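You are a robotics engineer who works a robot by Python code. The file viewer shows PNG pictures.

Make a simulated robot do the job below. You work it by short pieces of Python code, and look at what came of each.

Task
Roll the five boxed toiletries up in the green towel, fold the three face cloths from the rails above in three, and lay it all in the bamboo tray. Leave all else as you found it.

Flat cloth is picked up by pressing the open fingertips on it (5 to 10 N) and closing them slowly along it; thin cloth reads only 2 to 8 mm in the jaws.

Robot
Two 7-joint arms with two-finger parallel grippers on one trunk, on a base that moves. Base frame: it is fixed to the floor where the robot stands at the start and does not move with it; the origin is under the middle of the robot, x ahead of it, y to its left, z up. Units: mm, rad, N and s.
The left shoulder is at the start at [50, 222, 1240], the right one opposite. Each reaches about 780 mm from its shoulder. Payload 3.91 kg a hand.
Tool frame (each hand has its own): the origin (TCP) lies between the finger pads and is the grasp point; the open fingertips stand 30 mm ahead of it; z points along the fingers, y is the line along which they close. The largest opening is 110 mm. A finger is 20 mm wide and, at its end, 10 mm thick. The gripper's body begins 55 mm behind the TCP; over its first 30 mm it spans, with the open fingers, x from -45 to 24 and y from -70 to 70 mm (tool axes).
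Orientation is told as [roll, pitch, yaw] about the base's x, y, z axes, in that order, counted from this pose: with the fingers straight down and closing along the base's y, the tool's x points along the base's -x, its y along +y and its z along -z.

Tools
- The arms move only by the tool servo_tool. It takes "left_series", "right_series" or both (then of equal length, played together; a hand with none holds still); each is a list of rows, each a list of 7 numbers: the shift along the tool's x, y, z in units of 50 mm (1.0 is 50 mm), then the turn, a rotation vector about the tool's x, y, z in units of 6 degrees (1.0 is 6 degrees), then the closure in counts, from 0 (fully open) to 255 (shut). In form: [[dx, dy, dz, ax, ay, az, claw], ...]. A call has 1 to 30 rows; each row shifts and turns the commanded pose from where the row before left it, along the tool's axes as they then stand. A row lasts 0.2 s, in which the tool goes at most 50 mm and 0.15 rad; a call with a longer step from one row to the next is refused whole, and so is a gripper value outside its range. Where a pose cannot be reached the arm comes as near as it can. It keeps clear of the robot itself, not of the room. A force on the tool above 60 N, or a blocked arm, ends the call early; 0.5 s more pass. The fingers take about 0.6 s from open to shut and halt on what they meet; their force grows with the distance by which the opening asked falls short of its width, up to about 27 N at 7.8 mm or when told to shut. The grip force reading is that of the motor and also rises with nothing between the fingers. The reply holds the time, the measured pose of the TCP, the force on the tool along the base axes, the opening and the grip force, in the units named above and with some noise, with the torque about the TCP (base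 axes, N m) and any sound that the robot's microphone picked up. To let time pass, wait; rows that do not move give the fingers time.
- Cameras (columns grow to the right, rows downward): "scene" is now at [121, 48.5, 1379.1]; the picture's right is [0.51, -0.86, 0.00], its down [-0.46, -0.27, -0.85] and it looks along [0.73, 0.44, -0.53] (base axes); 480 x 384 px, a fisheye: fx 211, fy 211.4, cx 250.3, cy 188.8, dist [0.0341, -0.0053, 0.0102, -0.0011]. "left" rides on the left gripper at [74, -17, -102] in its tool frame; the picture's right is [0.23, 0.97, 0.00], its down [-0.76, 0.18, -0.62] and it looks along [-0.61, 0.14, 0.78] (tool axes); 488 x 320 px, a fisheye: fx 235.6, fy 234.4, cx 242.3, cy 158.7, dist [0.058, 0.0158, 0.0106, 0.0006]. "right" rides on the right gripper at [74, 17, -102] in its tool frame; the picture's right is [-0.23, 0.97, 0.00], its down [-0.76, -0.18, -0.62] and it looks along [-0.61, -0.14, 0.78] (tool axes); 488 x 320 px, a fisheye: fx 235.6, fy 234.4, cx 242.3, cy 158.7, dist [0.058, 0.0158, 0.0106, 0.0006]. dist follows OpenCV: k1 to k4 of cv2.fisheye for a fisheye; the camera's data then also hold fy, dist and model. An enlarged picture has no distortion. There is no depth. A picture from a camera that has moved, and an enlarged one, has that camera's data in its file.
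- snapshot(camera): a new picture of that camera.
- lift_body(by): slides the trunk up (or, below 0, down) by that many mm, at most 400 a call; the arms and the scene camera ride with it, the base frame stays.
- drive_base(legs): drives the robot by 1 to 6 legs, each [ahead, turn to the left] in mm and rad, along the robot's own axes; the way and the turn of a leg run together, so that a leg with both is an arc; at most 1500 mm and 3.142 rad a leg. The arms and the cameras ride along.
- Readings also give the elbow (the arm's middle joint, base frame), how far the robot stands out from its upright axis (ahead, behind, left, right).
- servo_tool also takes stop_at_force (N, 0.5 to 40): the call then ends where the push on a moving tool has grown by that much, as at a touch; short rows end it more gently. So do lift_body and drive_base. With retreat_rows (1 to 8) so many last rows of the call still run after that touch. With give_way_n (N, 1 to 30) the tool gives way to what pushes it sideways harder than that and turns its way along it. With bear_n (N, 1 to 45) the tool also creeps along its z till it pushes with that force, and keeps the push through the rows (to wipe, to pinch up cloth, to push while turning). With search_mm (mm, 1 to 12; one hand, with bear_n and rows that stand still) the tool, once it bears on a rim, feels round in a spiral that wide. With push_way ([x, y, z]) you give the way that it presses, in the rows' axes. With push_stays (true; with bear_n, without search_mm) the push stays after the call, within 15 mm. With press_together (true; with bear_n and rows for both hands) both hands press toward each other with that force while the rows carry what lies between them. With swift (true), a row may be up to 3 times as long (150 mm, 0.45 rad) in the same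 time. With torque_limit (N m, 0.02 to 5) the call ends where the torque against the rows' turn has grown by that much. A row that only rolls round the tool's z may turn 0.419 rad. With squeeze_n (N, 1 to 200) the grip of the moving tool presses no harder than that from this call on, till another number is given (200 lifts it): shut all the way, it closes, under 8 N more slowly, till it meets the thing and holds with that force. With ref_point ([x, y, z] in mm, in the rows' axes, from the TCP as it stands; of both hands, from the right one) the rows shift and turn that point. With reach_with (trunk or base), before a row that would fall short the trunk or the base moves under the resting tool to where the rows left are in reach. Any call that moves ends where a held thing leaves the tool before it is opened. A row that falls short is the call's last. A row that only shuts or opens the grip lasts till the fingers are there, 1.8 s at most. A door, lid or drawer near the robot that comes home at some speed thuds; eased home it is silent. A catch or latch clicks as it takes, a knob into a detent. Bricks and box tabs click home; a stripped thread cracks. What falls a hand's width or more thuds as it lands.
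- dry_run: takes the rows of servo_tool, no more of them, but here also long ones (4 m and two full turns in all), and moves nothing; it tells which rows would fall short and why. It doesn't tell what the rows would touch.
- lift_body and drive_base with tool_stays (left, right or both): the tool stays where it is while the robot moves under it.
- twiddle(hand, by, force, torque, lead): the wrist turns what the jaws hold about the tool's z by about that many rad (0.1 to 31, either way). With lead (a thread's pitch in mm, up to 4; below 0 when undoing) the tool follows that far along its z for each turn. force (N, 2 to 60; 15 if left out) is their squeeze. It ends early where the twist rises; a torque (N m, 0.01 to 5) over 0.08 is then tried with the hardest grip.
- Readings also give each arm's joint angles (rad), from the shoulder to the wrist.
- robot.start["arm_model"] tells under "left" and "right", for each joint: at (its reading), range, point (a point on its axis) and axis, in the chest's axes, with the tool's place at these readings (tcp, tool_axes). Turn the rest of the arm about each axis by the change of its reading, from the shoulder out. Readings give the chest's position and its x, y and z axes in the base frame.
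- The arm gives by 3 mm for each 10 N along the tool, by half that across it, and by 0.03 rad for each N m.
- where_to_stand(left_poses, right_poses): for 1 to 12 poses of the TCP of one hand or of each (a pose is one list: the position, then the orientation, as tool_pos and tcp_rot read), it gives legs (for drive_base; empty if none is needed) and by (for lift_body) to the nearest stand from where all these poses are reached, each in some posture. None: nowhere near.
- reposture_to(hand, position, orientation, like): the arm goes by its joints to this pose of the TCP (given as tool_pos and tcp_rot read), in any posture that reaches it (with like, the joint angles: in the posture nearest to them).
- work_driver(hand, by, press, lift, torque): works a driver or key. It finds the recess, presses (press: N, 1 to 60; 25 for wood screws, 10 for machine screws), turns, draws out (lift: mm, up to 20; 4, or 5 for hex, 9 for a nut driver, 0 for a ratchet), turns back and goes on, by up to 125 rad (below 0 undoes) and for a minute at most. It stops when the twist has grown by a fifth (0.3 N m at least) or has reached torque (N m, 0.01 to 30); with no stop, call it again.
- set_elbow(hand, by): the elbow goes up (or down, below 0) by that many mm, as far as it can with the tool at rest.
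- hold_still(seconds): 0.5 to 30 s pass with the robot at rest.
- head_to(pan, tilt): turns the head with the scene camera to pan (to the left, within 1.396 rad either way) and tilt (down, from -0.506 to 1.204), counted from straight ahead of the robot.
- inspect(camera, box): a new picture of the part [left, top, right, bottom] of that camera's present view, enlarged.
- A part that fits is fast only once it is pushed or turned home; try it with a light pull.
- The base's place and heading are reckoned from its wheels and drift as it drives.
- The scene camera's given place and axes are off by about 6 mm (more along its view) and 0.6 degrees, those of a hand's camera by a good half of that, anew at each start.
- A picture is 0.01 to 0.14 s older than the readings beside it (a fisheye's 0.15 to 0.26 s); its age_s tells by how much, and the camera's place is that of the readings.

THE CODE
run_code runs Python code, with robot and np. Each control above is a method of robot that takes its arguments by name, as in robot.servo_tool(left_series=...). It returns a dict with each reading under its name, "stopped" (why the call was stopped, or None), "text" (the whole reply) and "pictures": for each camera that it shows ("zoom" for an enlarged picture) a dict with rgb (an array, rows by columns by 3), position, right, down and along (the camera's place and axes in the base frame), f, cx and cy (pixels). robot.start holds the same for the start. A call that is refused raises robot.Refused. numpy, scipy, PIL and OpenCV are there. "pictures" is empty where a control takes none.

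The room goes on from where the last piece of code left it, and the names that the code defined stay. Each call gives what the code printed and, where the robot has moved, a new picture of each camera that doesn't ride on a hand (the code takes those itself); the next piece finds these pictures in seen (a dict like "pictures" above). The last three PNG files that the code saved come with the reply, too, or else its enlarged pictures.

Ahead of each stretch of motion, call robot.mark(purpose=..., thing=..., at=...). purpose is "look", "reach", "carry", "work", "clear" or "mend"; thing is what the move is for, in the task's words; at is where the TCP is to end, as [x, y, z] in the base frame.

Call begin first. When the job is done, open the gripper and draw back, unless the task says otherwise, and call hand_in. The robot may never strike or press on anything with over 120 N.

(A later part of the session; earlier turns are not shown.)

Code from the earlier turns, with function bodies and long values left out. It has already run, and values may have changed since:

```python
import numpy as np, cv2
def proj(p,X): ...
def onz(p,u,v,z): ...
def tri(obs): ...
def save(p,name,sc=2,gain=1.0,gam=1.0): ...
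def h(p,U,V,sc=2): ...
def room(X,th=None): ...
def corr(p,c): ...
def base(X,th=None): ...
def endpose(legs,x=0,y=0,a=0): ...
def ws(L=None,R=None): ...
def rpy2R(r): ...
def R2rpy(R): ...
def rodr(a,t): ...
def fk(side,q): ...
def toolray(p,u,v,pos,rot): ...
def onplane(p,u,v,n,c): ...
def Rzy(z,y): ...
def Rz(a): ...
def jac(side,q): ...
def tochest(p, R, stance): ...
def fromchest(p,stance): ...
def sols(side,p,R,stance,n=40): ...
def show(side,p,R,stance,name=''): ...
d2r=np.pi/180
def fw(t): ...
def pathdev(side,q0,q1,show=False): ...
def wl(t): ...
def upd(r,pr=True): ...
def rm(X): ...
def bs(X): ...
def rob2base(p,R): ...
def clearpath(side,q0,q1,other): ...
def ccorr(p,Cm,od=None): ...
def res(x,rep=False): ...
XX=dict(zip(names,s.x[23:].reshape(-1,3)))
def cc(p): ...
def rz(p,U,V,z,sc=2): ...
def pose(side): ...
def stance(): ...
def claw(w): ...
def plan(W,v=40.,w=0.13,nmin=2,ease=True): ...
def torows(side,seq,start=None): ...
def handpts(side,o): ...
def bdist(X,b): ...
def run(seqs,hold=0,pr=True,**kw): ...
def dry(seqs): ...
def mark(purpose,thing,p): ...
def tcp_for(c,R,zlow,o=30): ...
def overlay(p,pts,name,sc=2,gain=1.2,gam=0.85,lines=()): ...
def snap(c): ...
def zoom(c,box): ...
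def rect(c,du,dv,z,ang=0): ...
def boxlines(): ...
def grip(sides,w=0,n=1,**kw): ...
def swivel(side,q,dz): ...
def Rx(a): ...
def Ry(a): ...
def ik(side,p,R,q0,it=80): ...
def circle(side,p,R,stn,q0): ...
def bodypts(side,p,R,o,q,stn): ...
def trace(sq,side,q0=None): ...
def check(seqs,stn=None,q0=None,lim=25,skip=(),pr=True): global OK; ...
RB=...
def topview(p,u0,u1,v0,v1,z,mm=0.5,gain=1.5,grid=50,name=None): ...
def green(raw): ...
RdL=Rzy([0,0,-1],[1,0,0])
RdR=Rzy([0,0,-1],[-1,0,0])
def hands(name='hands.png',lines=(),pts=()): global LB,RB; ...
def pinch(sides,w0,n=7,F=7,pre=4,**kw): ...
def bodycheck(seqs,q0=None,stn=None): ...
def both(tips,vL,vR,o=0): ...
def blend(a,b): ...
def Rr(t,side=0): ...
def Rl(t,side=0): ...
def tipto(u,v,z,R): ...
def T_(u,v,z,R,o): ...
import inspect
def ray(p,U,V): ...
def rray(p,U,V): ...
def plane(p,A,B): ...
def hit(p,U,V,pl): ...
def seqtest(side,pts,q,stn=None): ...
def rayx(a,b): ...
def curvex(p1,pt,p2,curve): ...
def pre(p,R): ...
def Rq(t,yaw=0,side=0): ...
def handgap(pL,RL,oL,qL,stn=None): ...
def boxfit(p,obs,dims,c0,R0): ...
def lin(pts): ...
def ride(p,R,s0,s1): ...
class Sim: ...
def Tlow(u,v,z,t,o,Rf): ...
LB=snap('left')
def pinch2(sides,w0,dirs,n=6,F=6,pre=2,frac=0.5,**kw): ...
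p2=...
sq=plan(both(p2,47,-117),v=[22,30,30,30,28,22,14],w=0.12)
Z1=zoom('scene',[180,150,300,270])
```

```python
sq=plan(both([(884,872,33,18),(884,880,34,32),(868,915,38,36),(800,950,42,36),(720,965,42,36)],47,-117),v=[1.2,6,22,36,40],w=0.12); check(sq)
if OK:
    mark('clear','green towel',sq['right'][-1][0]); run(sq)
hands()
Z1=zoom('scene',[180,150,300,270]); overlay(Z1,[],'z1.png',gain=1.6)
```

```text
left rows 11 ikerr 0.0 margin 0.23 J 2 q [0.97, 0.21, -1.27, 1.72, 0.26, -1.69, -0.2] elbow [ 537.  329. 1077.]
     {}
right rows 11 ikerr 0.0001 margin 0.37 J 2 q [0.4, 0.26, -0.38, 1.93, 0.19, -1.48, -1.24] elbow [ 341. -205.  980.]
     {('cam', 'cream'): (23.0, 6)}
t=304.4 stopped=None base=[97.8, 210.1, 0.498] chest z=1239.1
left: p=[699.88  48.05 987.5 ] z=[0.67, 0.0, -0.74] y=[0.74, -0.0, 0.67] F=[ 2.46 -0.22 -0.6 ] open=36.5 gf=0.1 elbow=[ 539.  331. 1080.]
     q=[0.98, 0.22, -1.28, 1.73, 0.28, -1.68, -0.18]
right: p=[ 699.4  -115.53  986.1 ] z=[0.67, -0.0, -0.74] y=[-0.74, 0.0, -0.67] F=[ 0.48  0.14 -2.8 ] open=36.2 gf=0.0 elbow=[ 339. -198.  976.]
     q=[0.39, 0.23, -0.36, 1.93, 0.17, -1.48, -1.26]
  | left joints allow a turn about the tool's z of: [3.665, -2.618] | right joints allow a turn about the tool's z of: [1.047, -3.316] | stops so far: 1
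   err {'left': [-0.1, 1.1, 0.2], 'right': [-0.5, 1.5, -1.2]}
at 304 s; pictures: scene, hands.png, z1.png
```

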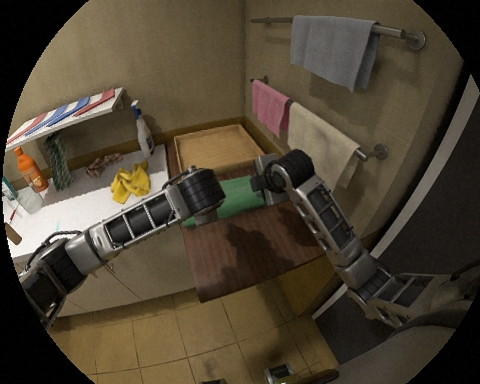

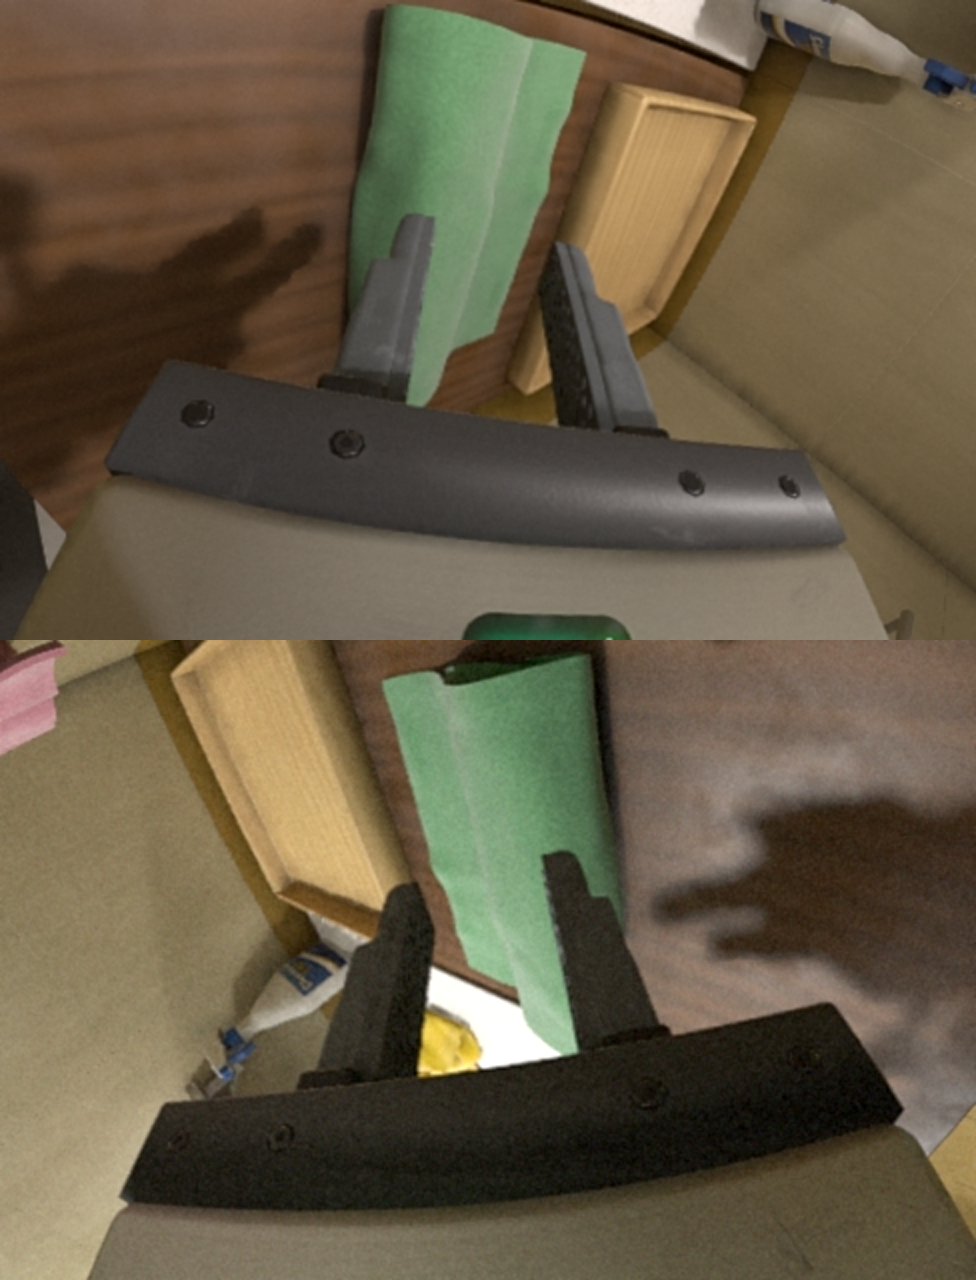

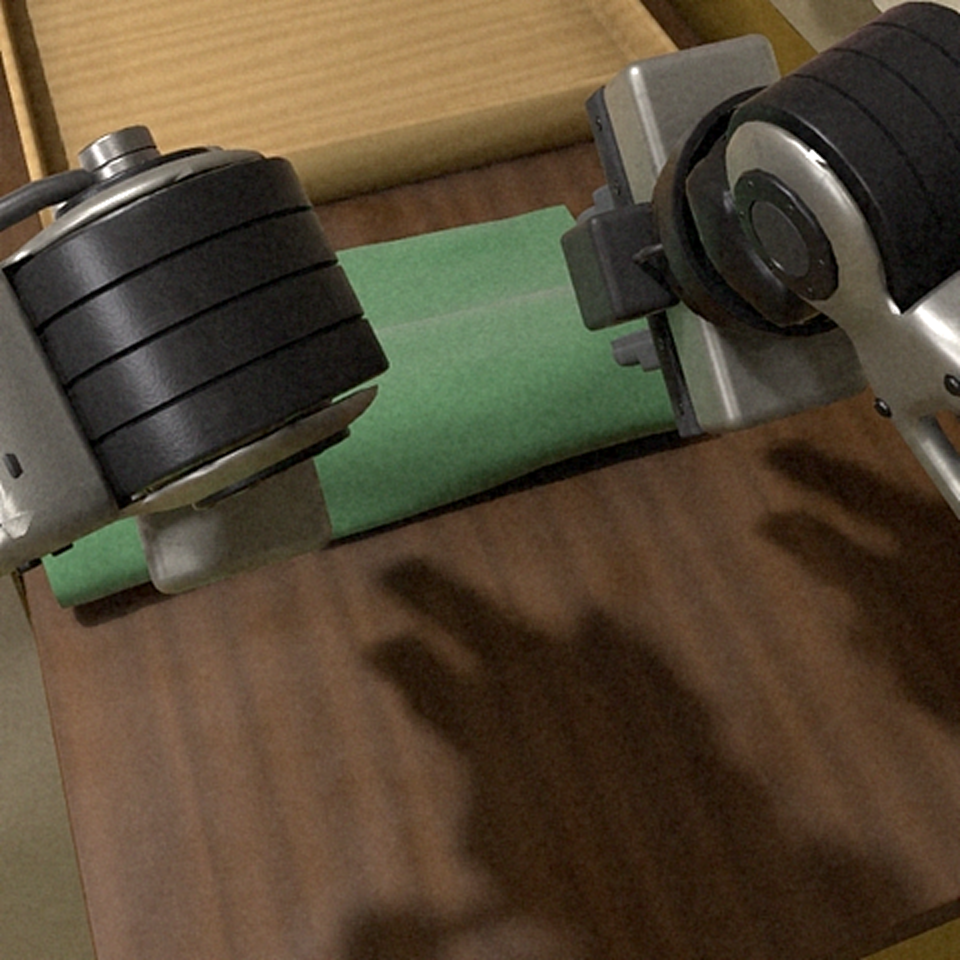

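```python
Sc=snap('scene'); overlay(Sc,[],'scene.png',gain=1.7)
Z2=zoom('scene',[0,200,260,384]); overlay(Z2,[],'z2.png',gain=1.8)
print(XX.keys() if isinstance(XX,dict) else type(XX))
print(robot.start.keys()); print(robot.start['text'][:3000])
```

```text
dict_keys(['towel NL', 'towel NR', 'towel FL', 'towel FR', 'table NL', 'table NR', 'tray NL top', 'tray NR top', 'tray FL top', 'comb NR', 'comb FR', 'brush NR', 'soap FL', 't1', 't2', 'wc', 'door', 'counter', 'rail', 'rail up', 'rail up far', 'rail far', 'plate up', 'plate', 'cream FN', 'cream BN', 'pink FN', 'pink FF', 'grey FN', 'grey FF', 'grey BN', 'tray FR top', 'brush NL', 'brush FL', 'brush FR'])
dict_keys(['stopped', 'text', 'time', 'left_tool_pos', 'left_tcp_rot', 'left_wrist_force', 'left_ft_torque', 'left_opening', 'left_gripper_force', 'left_joint angles', 'left_elbow', 'right_tool_pos', 'right_tcp_rot', 'right_wrist_force', 'right_ft_torque', 'right_opening', 'right_gripper_force', 'right_joint angles', 'right_elbow', 'trunk travel left (down, up)', 'robot x, y, heading', 'stands out', 'chest position', 'chest axes', 'head pan, tilt', 'pictures', 'arm_model'])
time: 0.0
left_tool_pos: [249.8, 233.2, 1438.0]
left_tcp_rot: [0.002, 0.003, 0.002]
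left_wrist_force: [0.0, 0.0, 0.0]
left_ft_torque: [0.0, 0.0, 0.0]
left_opening: 109.9
left_gripper_force: 0.1
left_joint angles: [0.082, 2.531, 0.721, 1.602, -0.424, 2.002, -2.48]
left_elbow: [44.0, 382.0, 1492.0]
right_tool_pos: [341.0, 14.8, 1439.0]
right_tcp_rot: [0.0, -0.002, -0.002]
right_wrist_force: [0.0, 0.0, 0.0]
right_ft_torque: [0.0, 0.0, 0.0]
right_opening: 109.9
right_gripper_force: 0.0
right_joint angles: [2.782, -0.079, -2.168, 0.942, -0.269, 1.916, -2.279]
right_elbow: [164.0, -182.0, 1513.0]
trunk travel left (down, up): [-482.0, 0.0]
robot x, y, heading: [-2.1, -2.2, -0.003]
stands out: [390.0, 290.0, 460.0, 290.0]
chest position: [0.0, -0.0, 1240.5]
chest axes: [[1.0, 0.0, 0.0], [0.0, 1.0, 0.0], [0.0, 0.0, 1.0]]
head pan, tilt: [0.539, 0.56]
at 304 s; pictures: scene.png, z2.png
```

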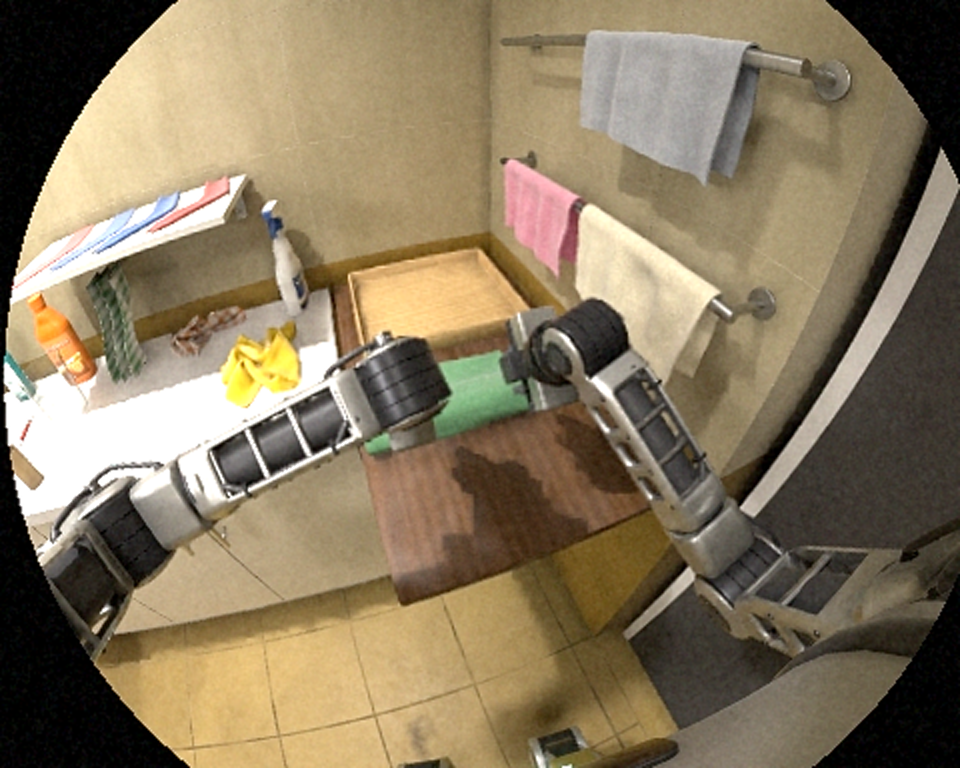

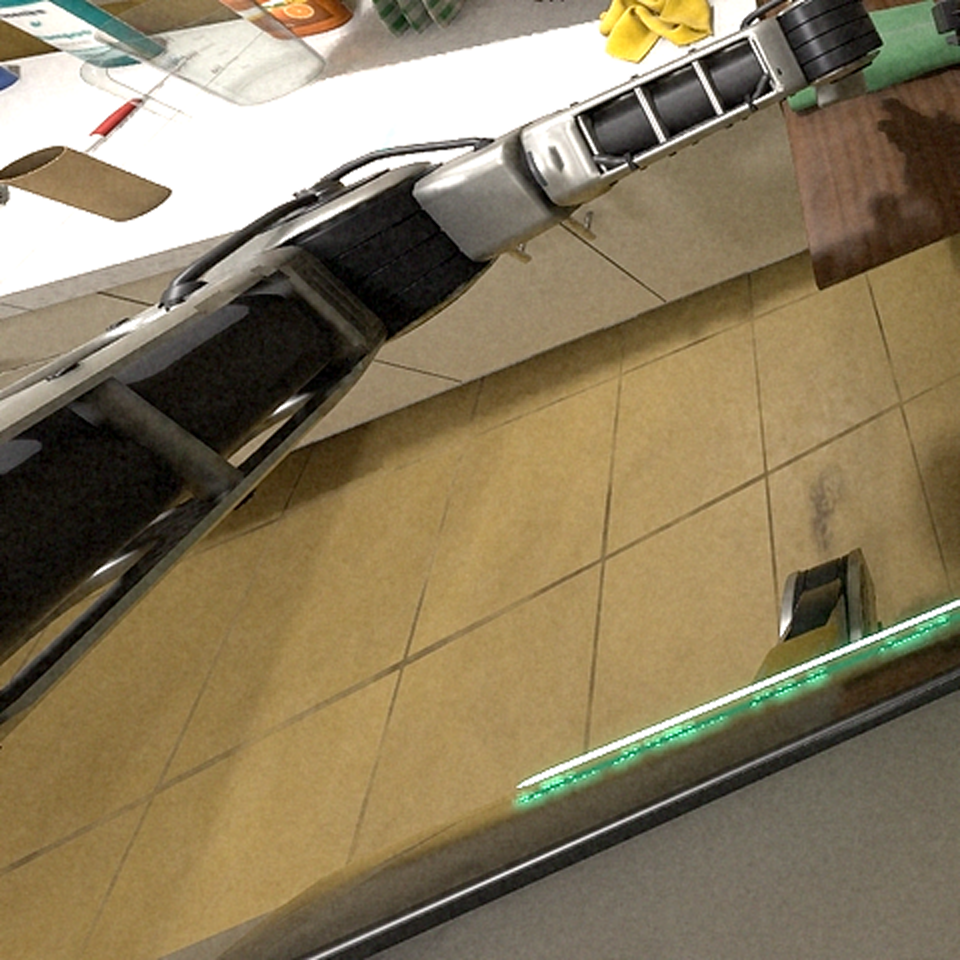

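```python
print('cabinet bottom',[rz(Z2,U,V,100) for U,V in [(300,448),(480,378),(665,303),(805,250)]],'counter edge',[rz(Z2,U,V,828) for U,V in [(0,292),(240,232)]])
def Rw(side,t,psi=0): return Rz(-np.pi/2)@Ry(-t*d2r)@Rx(psi*d2r)@(RdL if side=='left' else RdR)
def TW(side,u,v,z,t,psi=0,o=0): return T_(u,v,z,Rw(side,t,psi),o)
def Tboth(uc,pts,half=75,psiL=0,psiR=0):
    return {'left':[TW('left',uc+half,p[0],p[1],p[2],psiL,p[3] if len(p)>3 else 0) for p in pts],'right':[TW('right',uc-half,p[0],p[1],p[2],psiR,p[3] if len(p)>3 else 0) for p in pts]}
SK=('table','trayN','trayL','trayR','rail','rail2','cream','pink','grey')
for A1 in [(556,272,-1.3,1240),(556,265,-1.5,1240)]:
    print('=========',A1)
    m=Sim(); m.st=A1; s0=tuple(stance()); m.P={k:ride(m.P[k][0],m.P[k][1],s0,A1)+(36,) for k in m.P}
    print({k:v[0].round() for k,v in m.P.items()})
    print('- roll'); m.go({'left':[T_(790,-35,900,Rl(0,-8),100),T_(790,-35,836,Rl(0),100)]},skip=SK)
    m.go({'left':[T_(800,-30,920,Rl(0),70),T_(1000,0,925,Rz(-1.0)@Rl(0),70),T_(1135,-60,905,Rq(0),70),T_(1135,-180,846,Rq(0,0,-10),70)]},skip=SK[:4])
    print('- tray'); m.go({'left':[T_(1100,-150,920,Rq(0,0,-10),70),T_(974,-91,900,Rl(0,-20),30),T_(974,-91,850,Rl(0,-20),30)]},skip=SK[:4])
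    m.go({'left':[T_(600,-91,850,Rl(0,-20),30)]},skip=SK)
    print('- pink'); 
    m.go(Tboth(966,[(-150,1100,60,50),(-293,1135,70,50)],75,15,25),skip=SK)
```

```text
cabinet bottom [array([ 878.47, 1245.51,  100.  ]), array([877.38, 940.53, 100.  ]), array([883.33, 560.79, 100.  ]), array([878.97, 213.02, 100.  ])] counter edge [array([836.5 , 928.99, 828.  ]), array([826.63, 738.28, 828.  ])]
========= (556, 272, -1.3, 1240)
{'left': array([ 700., -205.,  988.]), 'right': array([ 550., -270.,  987.])}
- roll
left rows 14 ikerr 0.0001 margin 0.1 J 6 q [0.45, 0.54, -0.84, 1.92, 0.7, -1.79, 0.65] elbow [ 951.  200. 1008.]
     {}
left rows 21 ikerr 0.0001 margin 0.1 J 6 q [1.07, 0.58, -0.86, 0.46, 1.11, -1.22, -2.08] elbow [ 990.   99. 1128.]
     {}
- tray
left rows 18 ikerr 0.0001 margin 0.56 J 6 q [0.39, 0.95, -0.64, 1.78, 0.89, -1.2, 0.28] elbow [1033.  266. 1077.]
     {}
left rows 13 ikerr 0.0 margin 0.31 J 6 q [0.48, 0.08, -1.14, 1.8, 0.2, -1.7, 0.92] elbow [827. 145. 979.]
     {}
- pink
left rows 22 ikerr 0.0001 margin 0.18 J 6 q [1.09, 0.96, -1.01, 1.64, 0.45, -0.77, -0.76] elbow [1054.  183. 1163.]
     {('tip', 'wall'): (5.6, 21)}
right rows 18 ikerr 0.0001 margin 0.1 J 2 q [1.3, -0.23, -1.33, 1.1, 0.04, -1.16, -0.16] elbow [ 513.  -79. 1169.]
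     {('tip', 'wall'): (4.1, 17), ('fing', 'wall'): (20.7, 0)}
========= (556, 265, -1.5, 1240)
{'left': array([ 602., -231.,  988.]), 'right': array([ 442., -265.,  987.])}
- roll
left rows 15 ikerr 0.0001 margin 0.1 J 6 q [0.31, 0.82, -0.78, 2.11, 0.8, -1.67, 0.84] elbow [ 995.  168. 1042.]
     {}
left rows 21 ikerr 0.0001 margin 0.14 J 6 q [0.65, 0.93, -0.49, 0.91, 1.08, -1.3, -1.93] elbow [1022.  121. 1103.]
     {}
- tray
left rows 18 ikerr 0.0001 margin 0.47 J 4 q [-0.22, 1.11, -0.11, 1.95, 0.9, -1.11, 0.35] elbow [1046.  260. 1105.]
     {}
left rows 13 ikerr 0.0 margin 0.23 J 6 q [0.27, 0.17, -0.93, 1.97, 0.05, -1.77, 0.89] elbow [821. 142. 958.]
     {}
- pink
left rows 22 ikerr 0.0001 margin 0.05 J 4 q [0.54, 1.23, -0.44, 1.85, 0.46, -0.82, -0.75] elbow [1063.  180. 1156.]
     {('tip', 'wall'): (5.6, 21)}
right rows 21 ikerr 0.2645 margin 0.01 J 2 q [1.47, -0.39, -1.59, 0.85, 0.27, -0.98, -0.02] elbow [ 488.  -57. 1213.]
     {('tip', 'wall'): (4.1, 20), ('fing', 'wall'): (24.0, 20)}
at 304 s; pictures: none, as the robot has not moved
```

```python
st=stance()
def inrob(p): d=p[:2]-np.array(st[:2]); c,s=np.cos(st[2]),np.sin(st[2]); return np.array([c*d[0]+s*d[1],-s*d[0]+c*d[1],p[2]])
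Z3=zoom('scene',[170,320,350,384]); overlay(Z3,[],'z3.png',gain=1.8)
for z in (400,500,600): print(z,'knees',[inrob(rz(Sc,U,V,z)).round() for U,V in [(400,766),(450,760),(530,742),(580,730)]])
Z4=zoom('scene',[0,80,170,280]); overlay(Z4,[],'z4.png',gain=1.3)
print('flask',rz(Sc,70,412,828),'orange',rz(Sc,85,383,828),'tube',rz(Sc,35,488,828),'yellow',rz(Sc,240,405,828),rz(Sc,222,375,828),'green check',rz(Sc,125,380,828))
```

```text
400 knees [array([ 96., 182., 400.]), array([ 93.,  82., 400.]), array([ 94., -78., 400.]), array([  89., -181.,  400.])]
500 knees [array([ 99., 161., 500.]), array([ 97.,  71., 500.]), array([ 98., -72., 500.]), array([  93., -164.,  500.])]
600 knees [array([103., 139., 600.]), array([100.,  61., 600.]), array([101., -66., 600.]), array([  97., -147.,  600.])]
flask [1122.57  850.4   828.  ] orange [1227.39  843.26  828.  ] tube [900.23 868.82 828.  ] yellow [968.17 346.79 828.  ] [1081.02  399.47  828.  ] green check [1178.93  689.88  828.  ]
at 304 s; pictures: z3.png, z4.png
```

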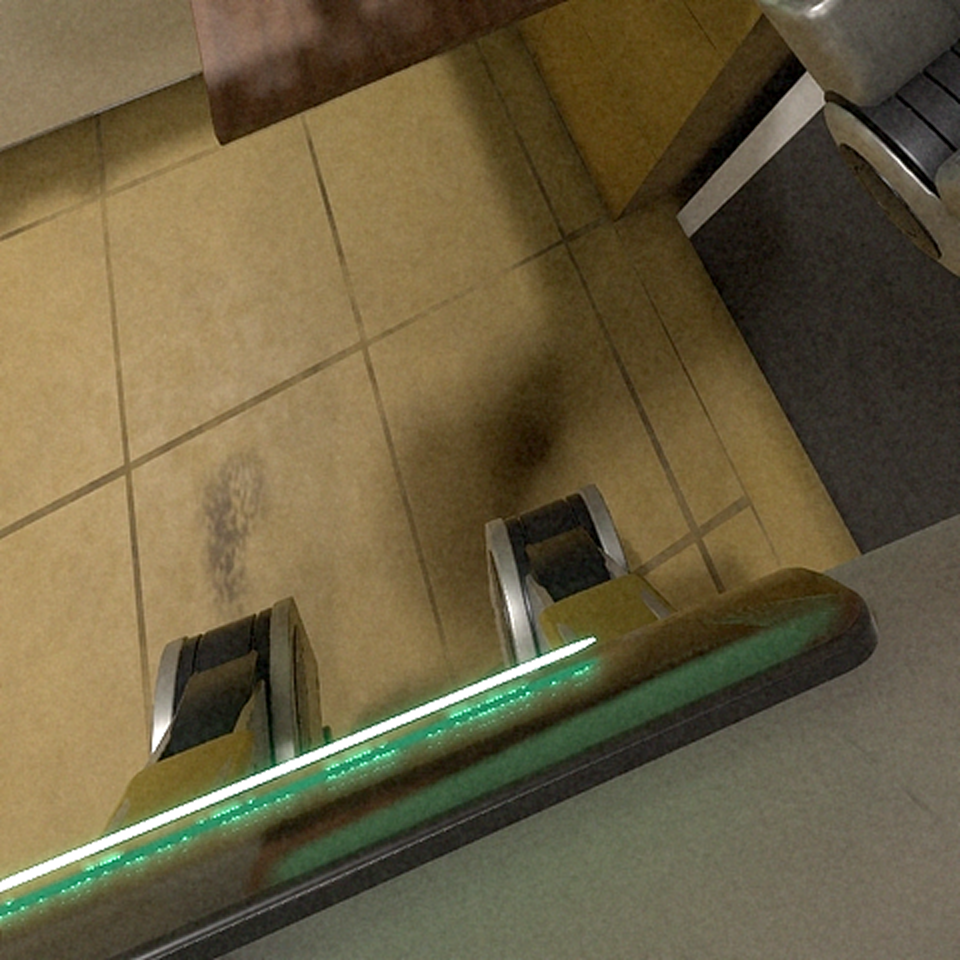

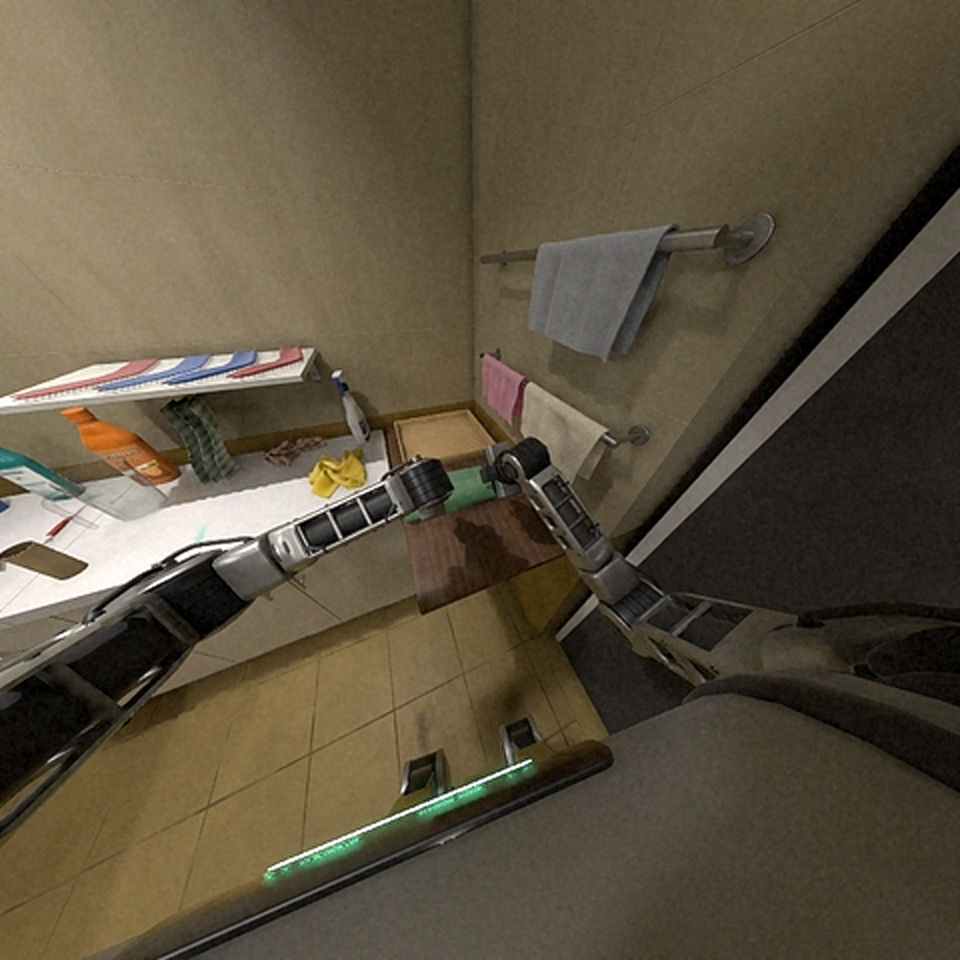

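```python
s0=tuple(float(x) for x in stance()); A1=(560.,270.,-1.42,s0[3]); P_=np.array([560-205*np.cos(-1.42),270-205*np.sin(-1.42)])
d=P_-np.array(s0[:2]); hd=np.arctan2(d[1],d[0]); legs=[[0,hd-s0[2]],[float(np.hypot(*d)),0],[0,-1.42-hd],[205,0]]; print(P_,legs)
pL,RL_,_=T_(790,-25,950,Rl(0,-25),100); pL,RL_=ride(pL,RL_,A1,s0)
Rrob=Rz(s0[2]); pR=np.array([s0[0],s0[1],0])+Rrob@np.array([395,-170,955]); RR_=Rrob@Rr(45)
sq=plan({'left':[(pL,RL_,100)],'right':[(tipto(*pR,RR_),RR_,50)]},v=40,w=0.145); q1=check(sq); bodycheck(sq)
m=Sim(); m.P={k:sq[k][-1] for k in sq}; m.q=dict(q1)
m.base((s0[0],s0[1],hd,s0[3])).base((P_[0],P_[1],hd,s0[3]),n=6).base((P_[0],P_[1],-1.42,s0[3]),n=12).base(A1)
print({k:v[0].round() for k,v in m.P.items()},m.ok)
```

```text
[529.2  472.67] [[0, np.float64(0.9888534415024482)], [486.7047881584327, 0], [0, np.float64(-2.263853441502448)], [205, 0]]
left rows 11 ikerr 0.0829 margin 0.01 J 4 q [0.17, 0.78, -0.55, 2.5, 0.52, -1.78, 0.83] elbow [ 370.  514. 1026.]
     {}
right rows 11 ikerr 0.0 margin 0.06 J 4 q [-0.09, 0.33, -0.4, 2.46, -0.11, -1.54, -1.06] elbow [ 202. -205.  954.]
     {}
  torso left {}
  torso right {}
  base step [ 205.75  109.      0.1  1239.1 ]
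left rows 1 ikerr 0.0829 margin 0.01 J 4 q [0.17, 0.78, -0.55, 2.5, 0.52, -1.78, 0.83] elbow [ 266.  541. 1026.]
     {}
right rows 1 ikerr 0.0 margin 0.06 J 4 q [-0.09, 0.33, -0.4, 2.46, -0.11, -1.54, -1.06] elbow [ 279. -196.  954.]
     {}
  base step [ 205.75  109.      0.35 1239.1 ]
left rows 1 ikerr 0.0829 margin 0.01 J 4 q [0.17, 0.78, -0.55, 2.5, 0.52, -1.78, 0.83] elbow [ 158.  543. 1026.]
     {}
right rows 1 ikerr 0.0 margin 0.06 J 4 q [-0.09, 0.33, -0.4, 2.46, -0.11, -1.54, -1.06] elbow [ 352. -169.  954.]
     {}
  base step [ 205.75  109.      0.6  1239.1 ]
left rows 1 ikerr 0.0829 margin 0.01 J 4 q [0.17, 0.78, -0.55, 2.5, 0.52, -1.78, 0.83] elbow [  54.  518. 1026.]
     {}
right rows 1 ikerr 0.0 margin 0.06 J 4 q [-0.09, 0.33, -0.4, 2.46, -0.11, -1.54, -1.06] elbow [ 415. -125.  954.]
     {}
  base step [ 205.75  109.      0.84 1239.1 ]
left rows 1 ikerr 0.0829 margin 0.01 J 4 q [0.17, 0.78, -0.55, 2.5, 0.52, -1.78, 0.83] elbow [ -42.  469. 1026.]
     {}
right rows 1 ikerr 0.0 margin 0.06 J 4 q [-0.09, 0.33, -0.4, 2.46, -0.11, -1.54, -1.06] elbow [466. -67. 954.]
     {}
  base step [ 259.66  169.61    0.84 1239.1 ]
left rows 1 ikerr 0.0829 margin 0.01 J 4 q [0.17, 0.78, -0.55, 2.5, 0.52, -1.78, 0.83] elbow [  12.  529. 1026.]
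     {}
right rows 1 ikerr 0.0 margin 0.06 J 4 q [-0.09, 0.33, -0.4, 2.46, -0.11, -1.54, -1.06] elbow [520.  -6. 954.]
     {}
  base step [ 313.56  230.23    0.84 1239.1 ]
left rows 1 ikerr 0.0829 margin 0.01 J 4 q [0.17, 0.78, -0.55, 2.5, 0.52, -1.78, 0.83] elbow [  66.  590. 1026.]
     {}
right rows 1 ikerr 0.0 margin 0.06 J 4 q [-0.09, 0.33, -0.4, 2.46, -0.11, -1.54, -1.06] elbow [574.  55. 954.]
     {}
  base step [ 367.47  290.84    0.84 1239.1 ]
left rows 1 ikerr 0.0829 margin 0.01 J 4 q [0.17, 0.78, -0.55, 2.5, 0.52, -1.78, 0.83] elbow [ 120.  651. 1026.]
     {}
right rows 1 ikerr 0.0 margin 0.06 J 4 q [-0.09, 0.33, -0.4, 2.46, -0.11, -1.54, -1.06] elbow [628. 115. 954.]
     {}
  base step [ 421.38  351.45    0.84 1239.1 ]
left rows 1 ikerr 0.0829 margin 0.01 J 4 q [0.17, 0.78, -0.55, 2.5, 0.52, -1.78, 0.83] elbow [ 174.  711. 1026.]
     {}
right rows 1 ikerr 0.0 margin 0.06 J 4 q [-0.09, 0.33, -0.4, 2.46, -0.11, -1.54, -1.06] elbow [682. 176. 954.]
     {}
  base step [ 475.29  412.06    0.84 1239.1 ]
left rows 1 ikerr 0.0829 margin 0.01 J 4 q [0.17, 0.78, -0.55, 2.5, 0.52, -1.78, 0.83] elbow [ 228.  772. 1026.]
     {}
right rows 1 ikerr 0.0 margin 0.06 J 4 q [-0.09, 0.33, -0.4, 2.46, -0.11, -1.54, -1.06] elbow [736. 237. 954.]
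     {}
  base step [ 529.2   472.67    0.84 1239.1 ]
left rows 1 ikerr 0.0829 margin 0.01 J 4 q [0.17, 0.78, -0.55, 2.5, 0.52, -1.78, 0.83] elbow [ 282.  832. 1026.]
     {}
right rows 1 ikerr 0.0 margin 0.06 J 4 q [-0.09, 0.33, -0.4, 2.46, -0.11, -1.54, -1.06] elbow [790. 297. 954.]
     {}
  base step [ 529.2   472.67    0.66 1239.1 ]
left rows 1 ikerr 0.0829 margin 0.01 J 4 q [0.17, 0.78, -0.55, 2.5, 0.52, -1.78, 0.83] elbow [ 353.  872. 1026.]
     {}
right rows 1 ikerr 0.0 margin 0.06 J 4 q [-0.09, 0.33, -0.4, 2.46, -0.11, -1.54, -1.06] elbow [752. 251. 954.]
     {}
  base step [ 529.2   472.67    0.47 1239.1 ]
left rows 1 ikerr 0.0829 margin 0.01 J 4 q [0.17, 0.78, -0.55, 2.5, 0.52, -1.78, 0.83] elbow [ 432.  898. 1026.]
     {}
right rows 1 ikerr 0.0 margin 0.06 J 4 q [-0.09, 0.33, -0.4, 2.46, -0.11, -1.54, -1.06] elbow [707. 214. 954.]
     {}
  base step [ 529.2   472.67    0.28 1239.1 ]
left rows 1 ikerr 0.0829 margin 0.01 J 4 q [0.17, 0.78, -0.55, 2.5, 0.52, -1.78, 0.83] elbow [ 513.  909. 1026.]
     {}
right rows 1 ikerr 0.0 margin 0.06 J 4 q [-0.09, 0.33, -0.4, 2.46, -0.11, -1.54, -1.06] elbow [655. 185. 954.]
     {}
  base step [ 529.2   472.67    0.09 1239.1 ]
left rows 1 ikerr 0.0829 margin 0.01 J 4 q [0.17, 0.78, -0.55, 2.5, 0.52, -1.78, 0.83] elbow [ 595.  904. 1026.]
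     {}
right rows 1 ikerr 0.0 margin 0.06 J 4 q [-0.09, 0.33, -0.4, 2.46, -0.11, -1.54, -1.06] elbow [599. 166. 954.]
     {}
  base step [ 529.2   472.67   -0.1  1239.1 ]
left rows 1 ikerr 0.0829 margin 0.01 J 4 q [0.17, 0.78, -0.55, 2.5, 0.52, -1.78, 0.83] elbow [ 675.  884. 1026.]
     {}
right rows 1 ikerr 0.0 margin 0.06 J 4 q [-0.09, 0.33, -0.4, 2.46, -0.11, -1.54, -1.06] elbow [540. 159. 954.]
     {}
  base step [ 529.2   472.67   -0.29 1239.1 ]
left rows 1 ikerr 0.0829 margin 0.01 J 4 q [0.17, 0.78, -0.55, 2.5, 0.52, -1.78, 0.83] elbow [ 750.  850. 1026.]
     {}
right rows 1 ikerr 0.0 margin 0.06 J 4 q [-0.09, 0.33, -0.4, 2.46, -0.11, -1.54, -1.06] elbow [481. 162. 954.]
     {}
  base step [ 529.2   472.67   -0.48 1239.1 ]
left rows 1 ikerr 0.0829 margin 0.01 J 4 q [0.17, 0.78, -0.55, 2.5, 0.52, -1.78, 0.83] elbow [ 816.  802. 1026.]
     {}
right rows 1 ikerr 0.0 margin 0.06 J 4 q [-0.09, 0.33, -0.4, 2.46, -0.11, -1.54, -1.06] elbow [424. 177. 954.]
     {}
  base step [ 529.2   472.67   -0.67 1239.1 ]
left rows 1 ikerr 0.0829 margin 0.01 J 4 q [0.17, 0.78, -0.55, 2.5, 0.52, -1.78, 0.83] elbow [ 873.  742. 1026.]
     {}
right rows 1 ikerr 0.0 margin 0.06 J 4 q [-0.09, 0.33, -0.4, 2.46, -0.11, -1.54, -1.06] elbow [370. 202. 954.]
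     {}
  base step [ 529.2   472.67   -0.85 1239.1 ]
left rows 1 ikerr 0.0829 margin 0.01 J 4 q [0.17, 0.78, -0.55, 2.5, 0.52, -1.78, 0.83] elbow [ 917.  673. 1026.]
     {}
right rows 1 ikerr 0.0 margin 0.06 J 4 q [-0.09, 0.33, -0.4, 2.46, -0.11, -1.54, -1.06] elbow [322. 237. 954.]
     {}
  base step [ 529.2   472.67   -1.04 1239.1 ]
left rows 1 ikerr 0.0829 margin 0.01 J 4 q [0.17, 0.78, -0.55, 2.5, 0.52, -1.78, 0.83] elbow [ 948.  596. 1026.]
     {}
right rows 1 ikerr 0.0 margin 0.06 J 4 q [-0.09, 0.33, -0.4, 2.46, -0.11, -1.54, -1.06] elbow [282. 280. 954.]
     {}
  base step [ 529.2   472.67   -1.23 1239.1 ]
left rows 1 ikerr 0.0829 margin 0.01 J 4 q [0.17, 0.78, -0.55, 2.5, 0.52, -1.78, 0.83] elbow [ 964.  516. 1026.]
     {}
right rows 1 ikerr 0.0 margin 0.06 J 4 q [-0.09, 0.33, -0.4, 2.46, -0.11, -1.54, -1.06] elbow [250. 330. 954.]
     {}
  base step [ 529.2   472.67   -1.42 1239.1 ]
left rows 1 ikerr 0.0829 margin 0.01 J 4 q [0.17, 0.78, -0.55, 2.5, 0.52, -1.78, 0.83] elbow [ 964.  433. 1026.]
     {}
right rows 1 ikerr 0.0 margin 0.06 J 4 q [-0.09, 0.33, -0.4, 2.46, -0.11, -1.54, -1.06] elbow [228. 385. 954.]
     {}
  base step [ 536.9   422.01   -1.42 1239.1 ]
left rows 1 ikerr 0.0829 margin 0.01 J 4 q [0.17, 0.78, -0.55, 2.5, 0.52, -1.78, 0.83] elbow [ 972.  383. 1026.]
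     {}
right rows 1 ikerr 0.0 margin 0.06 J 4 q [-0.09, 0.33, -0.4, 2.46, -0.11, -1.54, -1.06] elbow [236. 334. 954.]
     {}
  base step [ 544.6   371.34   -1.42 1239.1 ]
left rows 1 ikerr 0.0829 margin 0.01 J 4 q [0.17, 0.78, -0.55, 2.5, 0.52, -1.78, 0.83] elbow [ 979.  332. 1026.]
     {}
right rows 1 ikerr 0.0 margin 0.06 J 4 q [-0.09, 0.33, -0.4, 2.46, -0.11, -1.54, -1.06] elbow [243. 283. 954.]
     {}
  base step [ 552.3   320.67   -1.42 1239.1 ]
left rows 1 ikerr 0.0829 margin 0.01 J 4 q [0.17, 0.78, -0.55, 2.5, 0.52, -1.78, 0.83] elbow [ 987.  281. 1026.]
     {}
right rows 1 ikerr 0.0 margin 0.06 J 4 q [-0.09, 0.33, -0.4, 2.46, -0.11, -1.54, -1.06] elbow [251. 233. 954.]
     {}
  base step [ 560.    270.     -1.42 1239.1 ]
left rows 1 ikerr 0.0829 margin 0.01 J 4 q [0.17, 0.78, -0.55, 2.5, 0.52, -1.78, 0.83] elbow [ 995.  231. 1026.]
     {}
right rows 1 ikerr 0.0 margin 0.06 J 4 q [-0.09, 0.33, -0.4, 2.46, -0.11, -1.54, -1.06] elbow [259. 182. 954.]
     {}
{'left': array([790., -12., 977.]), 'right': array([ 448., -125.,  976.])} False
at 304 s; pictures: none, as the robot has not moved
```

```python
pL,RL_,_=T_(795,-85,940,Rl(0,-20),100); pL,RL_=ride(pL,RL_,A1,s0)
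pR=np.array([s0[0],s0[1],0])+Rrob@np.array([425,-170,945]); RR_=Rrob@Rr(42)
sq=plan({'left':[(pL,RL_,100)],'right':[(tipto(*pR,RR_),RR_,50)]},v=40,w=0.145); q1=check(sq); bodycheck(sq); ok1=OK
m=Sim(); m.P={k:sq[k][-1] for k in sq}; m.q=dict(q1)
m.base((s0[0],s0[1],hd,s0[3]),pr=False).base((P_[0],P_[1],hd,s0[3]),n=6,pr=False).base((P_[0],P_[1],-1.42,s0[3]),n=12,pr=False).base(A1,pr=False)
print({k:v[0].round() for k,v in m.P.items()},m.ok,ok1)
check({k:[m.P[k]] for k in m.P},stn=A1,q0=m.q,lim=60)
```

```text
left rows 11 ikerr 0.0001 margin 0.13 J 6 q [0.34, 0.62, -0.54, 2.29, 0.59, -1.85, 0.69] elbow [ 410.  471. 1012.]
     {}
right rows 11 ikerr 0.0 margin 0.18 J 4 q [0.02, 0.3, -0.38, 2.33, -0.03, -1.57, -1.09] elbow [ 235. -202.  953.]
     {}
  torso left {}
  torso right {}
{'left': array([795., -75., 968.]), 'right': array([ 453., -156.,  967.])} True True
left rows 1 ikerr 0.0 margin 0.16 J 6 q [0.34, 0.62, -0.54, 2.29, 0.59, -1.85, 0.69] elbow [ 965.  180. 1012.]
     {}
right rows 1 ikerr 0.0 margin 0.18 J 4 q [0.02, 0.3, -0.38, 2.33, -0.03, -1.57, -1.09] elbow [271. 151. 953.]
     {}
at 304 s; pictures: none, as the robot has not moved
```

```python
mark('reach','rolled green towel',tipto(790,-35,836,Rl(0)))
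r=run(sq,pr=False)
if not r['stopped']:
    upd(robot.drive_base(legs=[[float(a),float(b)] for a,b in legs[:3]]))
print(stance())
Sc=snap('scene'); overlay(Sc,[],'scene.png',gain=1.5)
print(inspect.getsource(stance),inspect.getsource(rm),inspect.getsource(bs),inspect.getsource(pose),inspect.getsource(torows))
```

```text
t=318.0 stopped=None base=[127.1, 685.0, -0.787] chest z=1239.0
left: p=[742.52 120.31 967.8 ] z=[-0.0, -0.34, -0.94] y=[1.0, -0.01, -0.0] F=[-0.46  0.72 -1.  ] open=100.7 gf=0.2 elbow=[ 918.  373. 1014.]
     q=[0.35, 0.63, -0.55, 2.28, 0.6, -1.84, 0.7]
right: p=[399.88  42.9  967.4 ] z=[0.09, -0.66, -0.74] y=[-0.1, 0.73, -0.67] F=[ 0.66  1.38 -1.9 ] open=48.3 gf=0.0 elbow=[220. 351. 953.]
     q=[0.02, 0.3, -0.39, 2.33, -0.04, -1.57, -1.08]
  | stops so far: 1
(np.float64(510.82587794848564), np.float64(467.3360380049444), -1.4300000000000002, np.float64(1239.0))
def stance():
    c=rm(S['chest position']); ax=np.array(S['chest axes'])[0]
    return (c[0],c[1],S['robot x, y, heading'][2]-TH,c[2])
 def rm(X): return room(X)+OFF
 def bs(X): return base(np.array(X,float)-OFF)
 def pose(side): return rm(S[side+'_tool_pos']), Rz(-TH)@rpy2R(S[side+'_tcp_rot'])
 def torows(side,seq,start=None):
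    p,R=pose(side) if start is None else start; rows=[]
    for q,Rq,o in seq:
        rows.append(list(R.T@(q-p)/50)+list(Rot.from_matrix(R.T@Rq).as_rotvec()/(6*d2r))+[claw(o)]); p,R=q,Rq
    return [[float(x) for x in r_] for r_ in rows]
at 318 s; pictures: scene, scene.png
```

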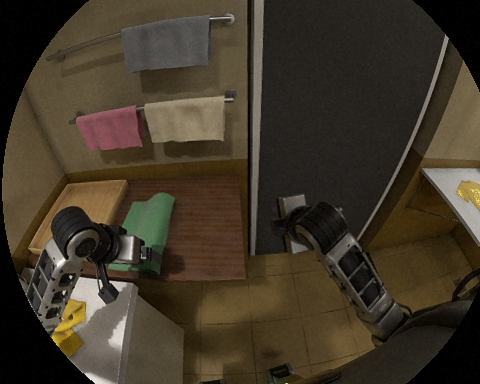

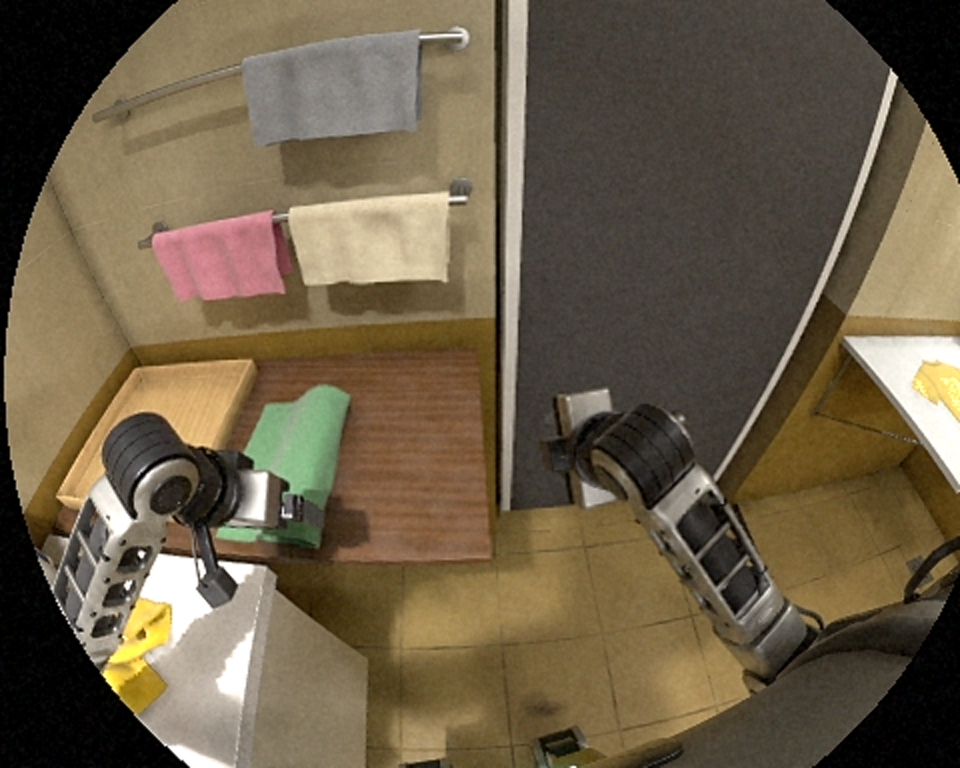

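```python
print({k:rm(v).round(1).tolist() for k,v in XX.items() if not k.startswith(('towel','comb','brush','soap'))})
Za=zoom('scene',[100,165,270,295]); overlay(Za,[],'za.png',gain=1.6)
Zb=zoom('scene',[20,160,150,270]); overlay(Zb,[],'zb.png',gain=1.6)
Zc=zoom('scene',[40,5,250,160]); overlay(Zc,[],'zc.png',gain=1.6)
```

```text
{'table NL': [518.7, 124.5, 829.8], 'table NR': [517.9, -309.7, 829.9], 'tray NL top': [971.1, 82.7, 869.7], 'tray NR top': [969.9, -262.7, 869.7], 'tray FL top': [1300.8, 78.8, 869.7], 't1': [489.3, 75.5, 0.0], 't2': [492.0, -235.0, -0.0], 'wc': [485.2, -315.4, -0.0], 'door': [426.8, -406.6, 0.0], 'counter': [831.0, 140.0, 827.9], 'rail': [532.4, -253.6, 1149.1], 'rail up': [530.3, -252.0, 1381.6], 'rail up far': [1120.6, -251.9, 1381.1], 'rail far': [1110.5, -250.1, 1149.3], 'plate up': [537.4, -308.7, 1382.2], 'plate': [538.2, -311.1, 1150.1], 'cream FN': [568.2, -237.9, 1025.2], 'cream BN': [561.7, -268.4, 1039.8], 'pink FN': [840.5, -237.1, 1020.0], 'pink FF': [1075.4, -242.2, 1022.1], 'grey FN': [594.1, -238.0, 1258.3], 'grey FF': [829.5, -244.7, 1265.6], 'grey BN': [586.9, -265.4, 1269.6], 'tray FR top': [1299.5, -265.0, 869.7]}
at 318 s; pictures: za.png, zb.png, zc.png
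```

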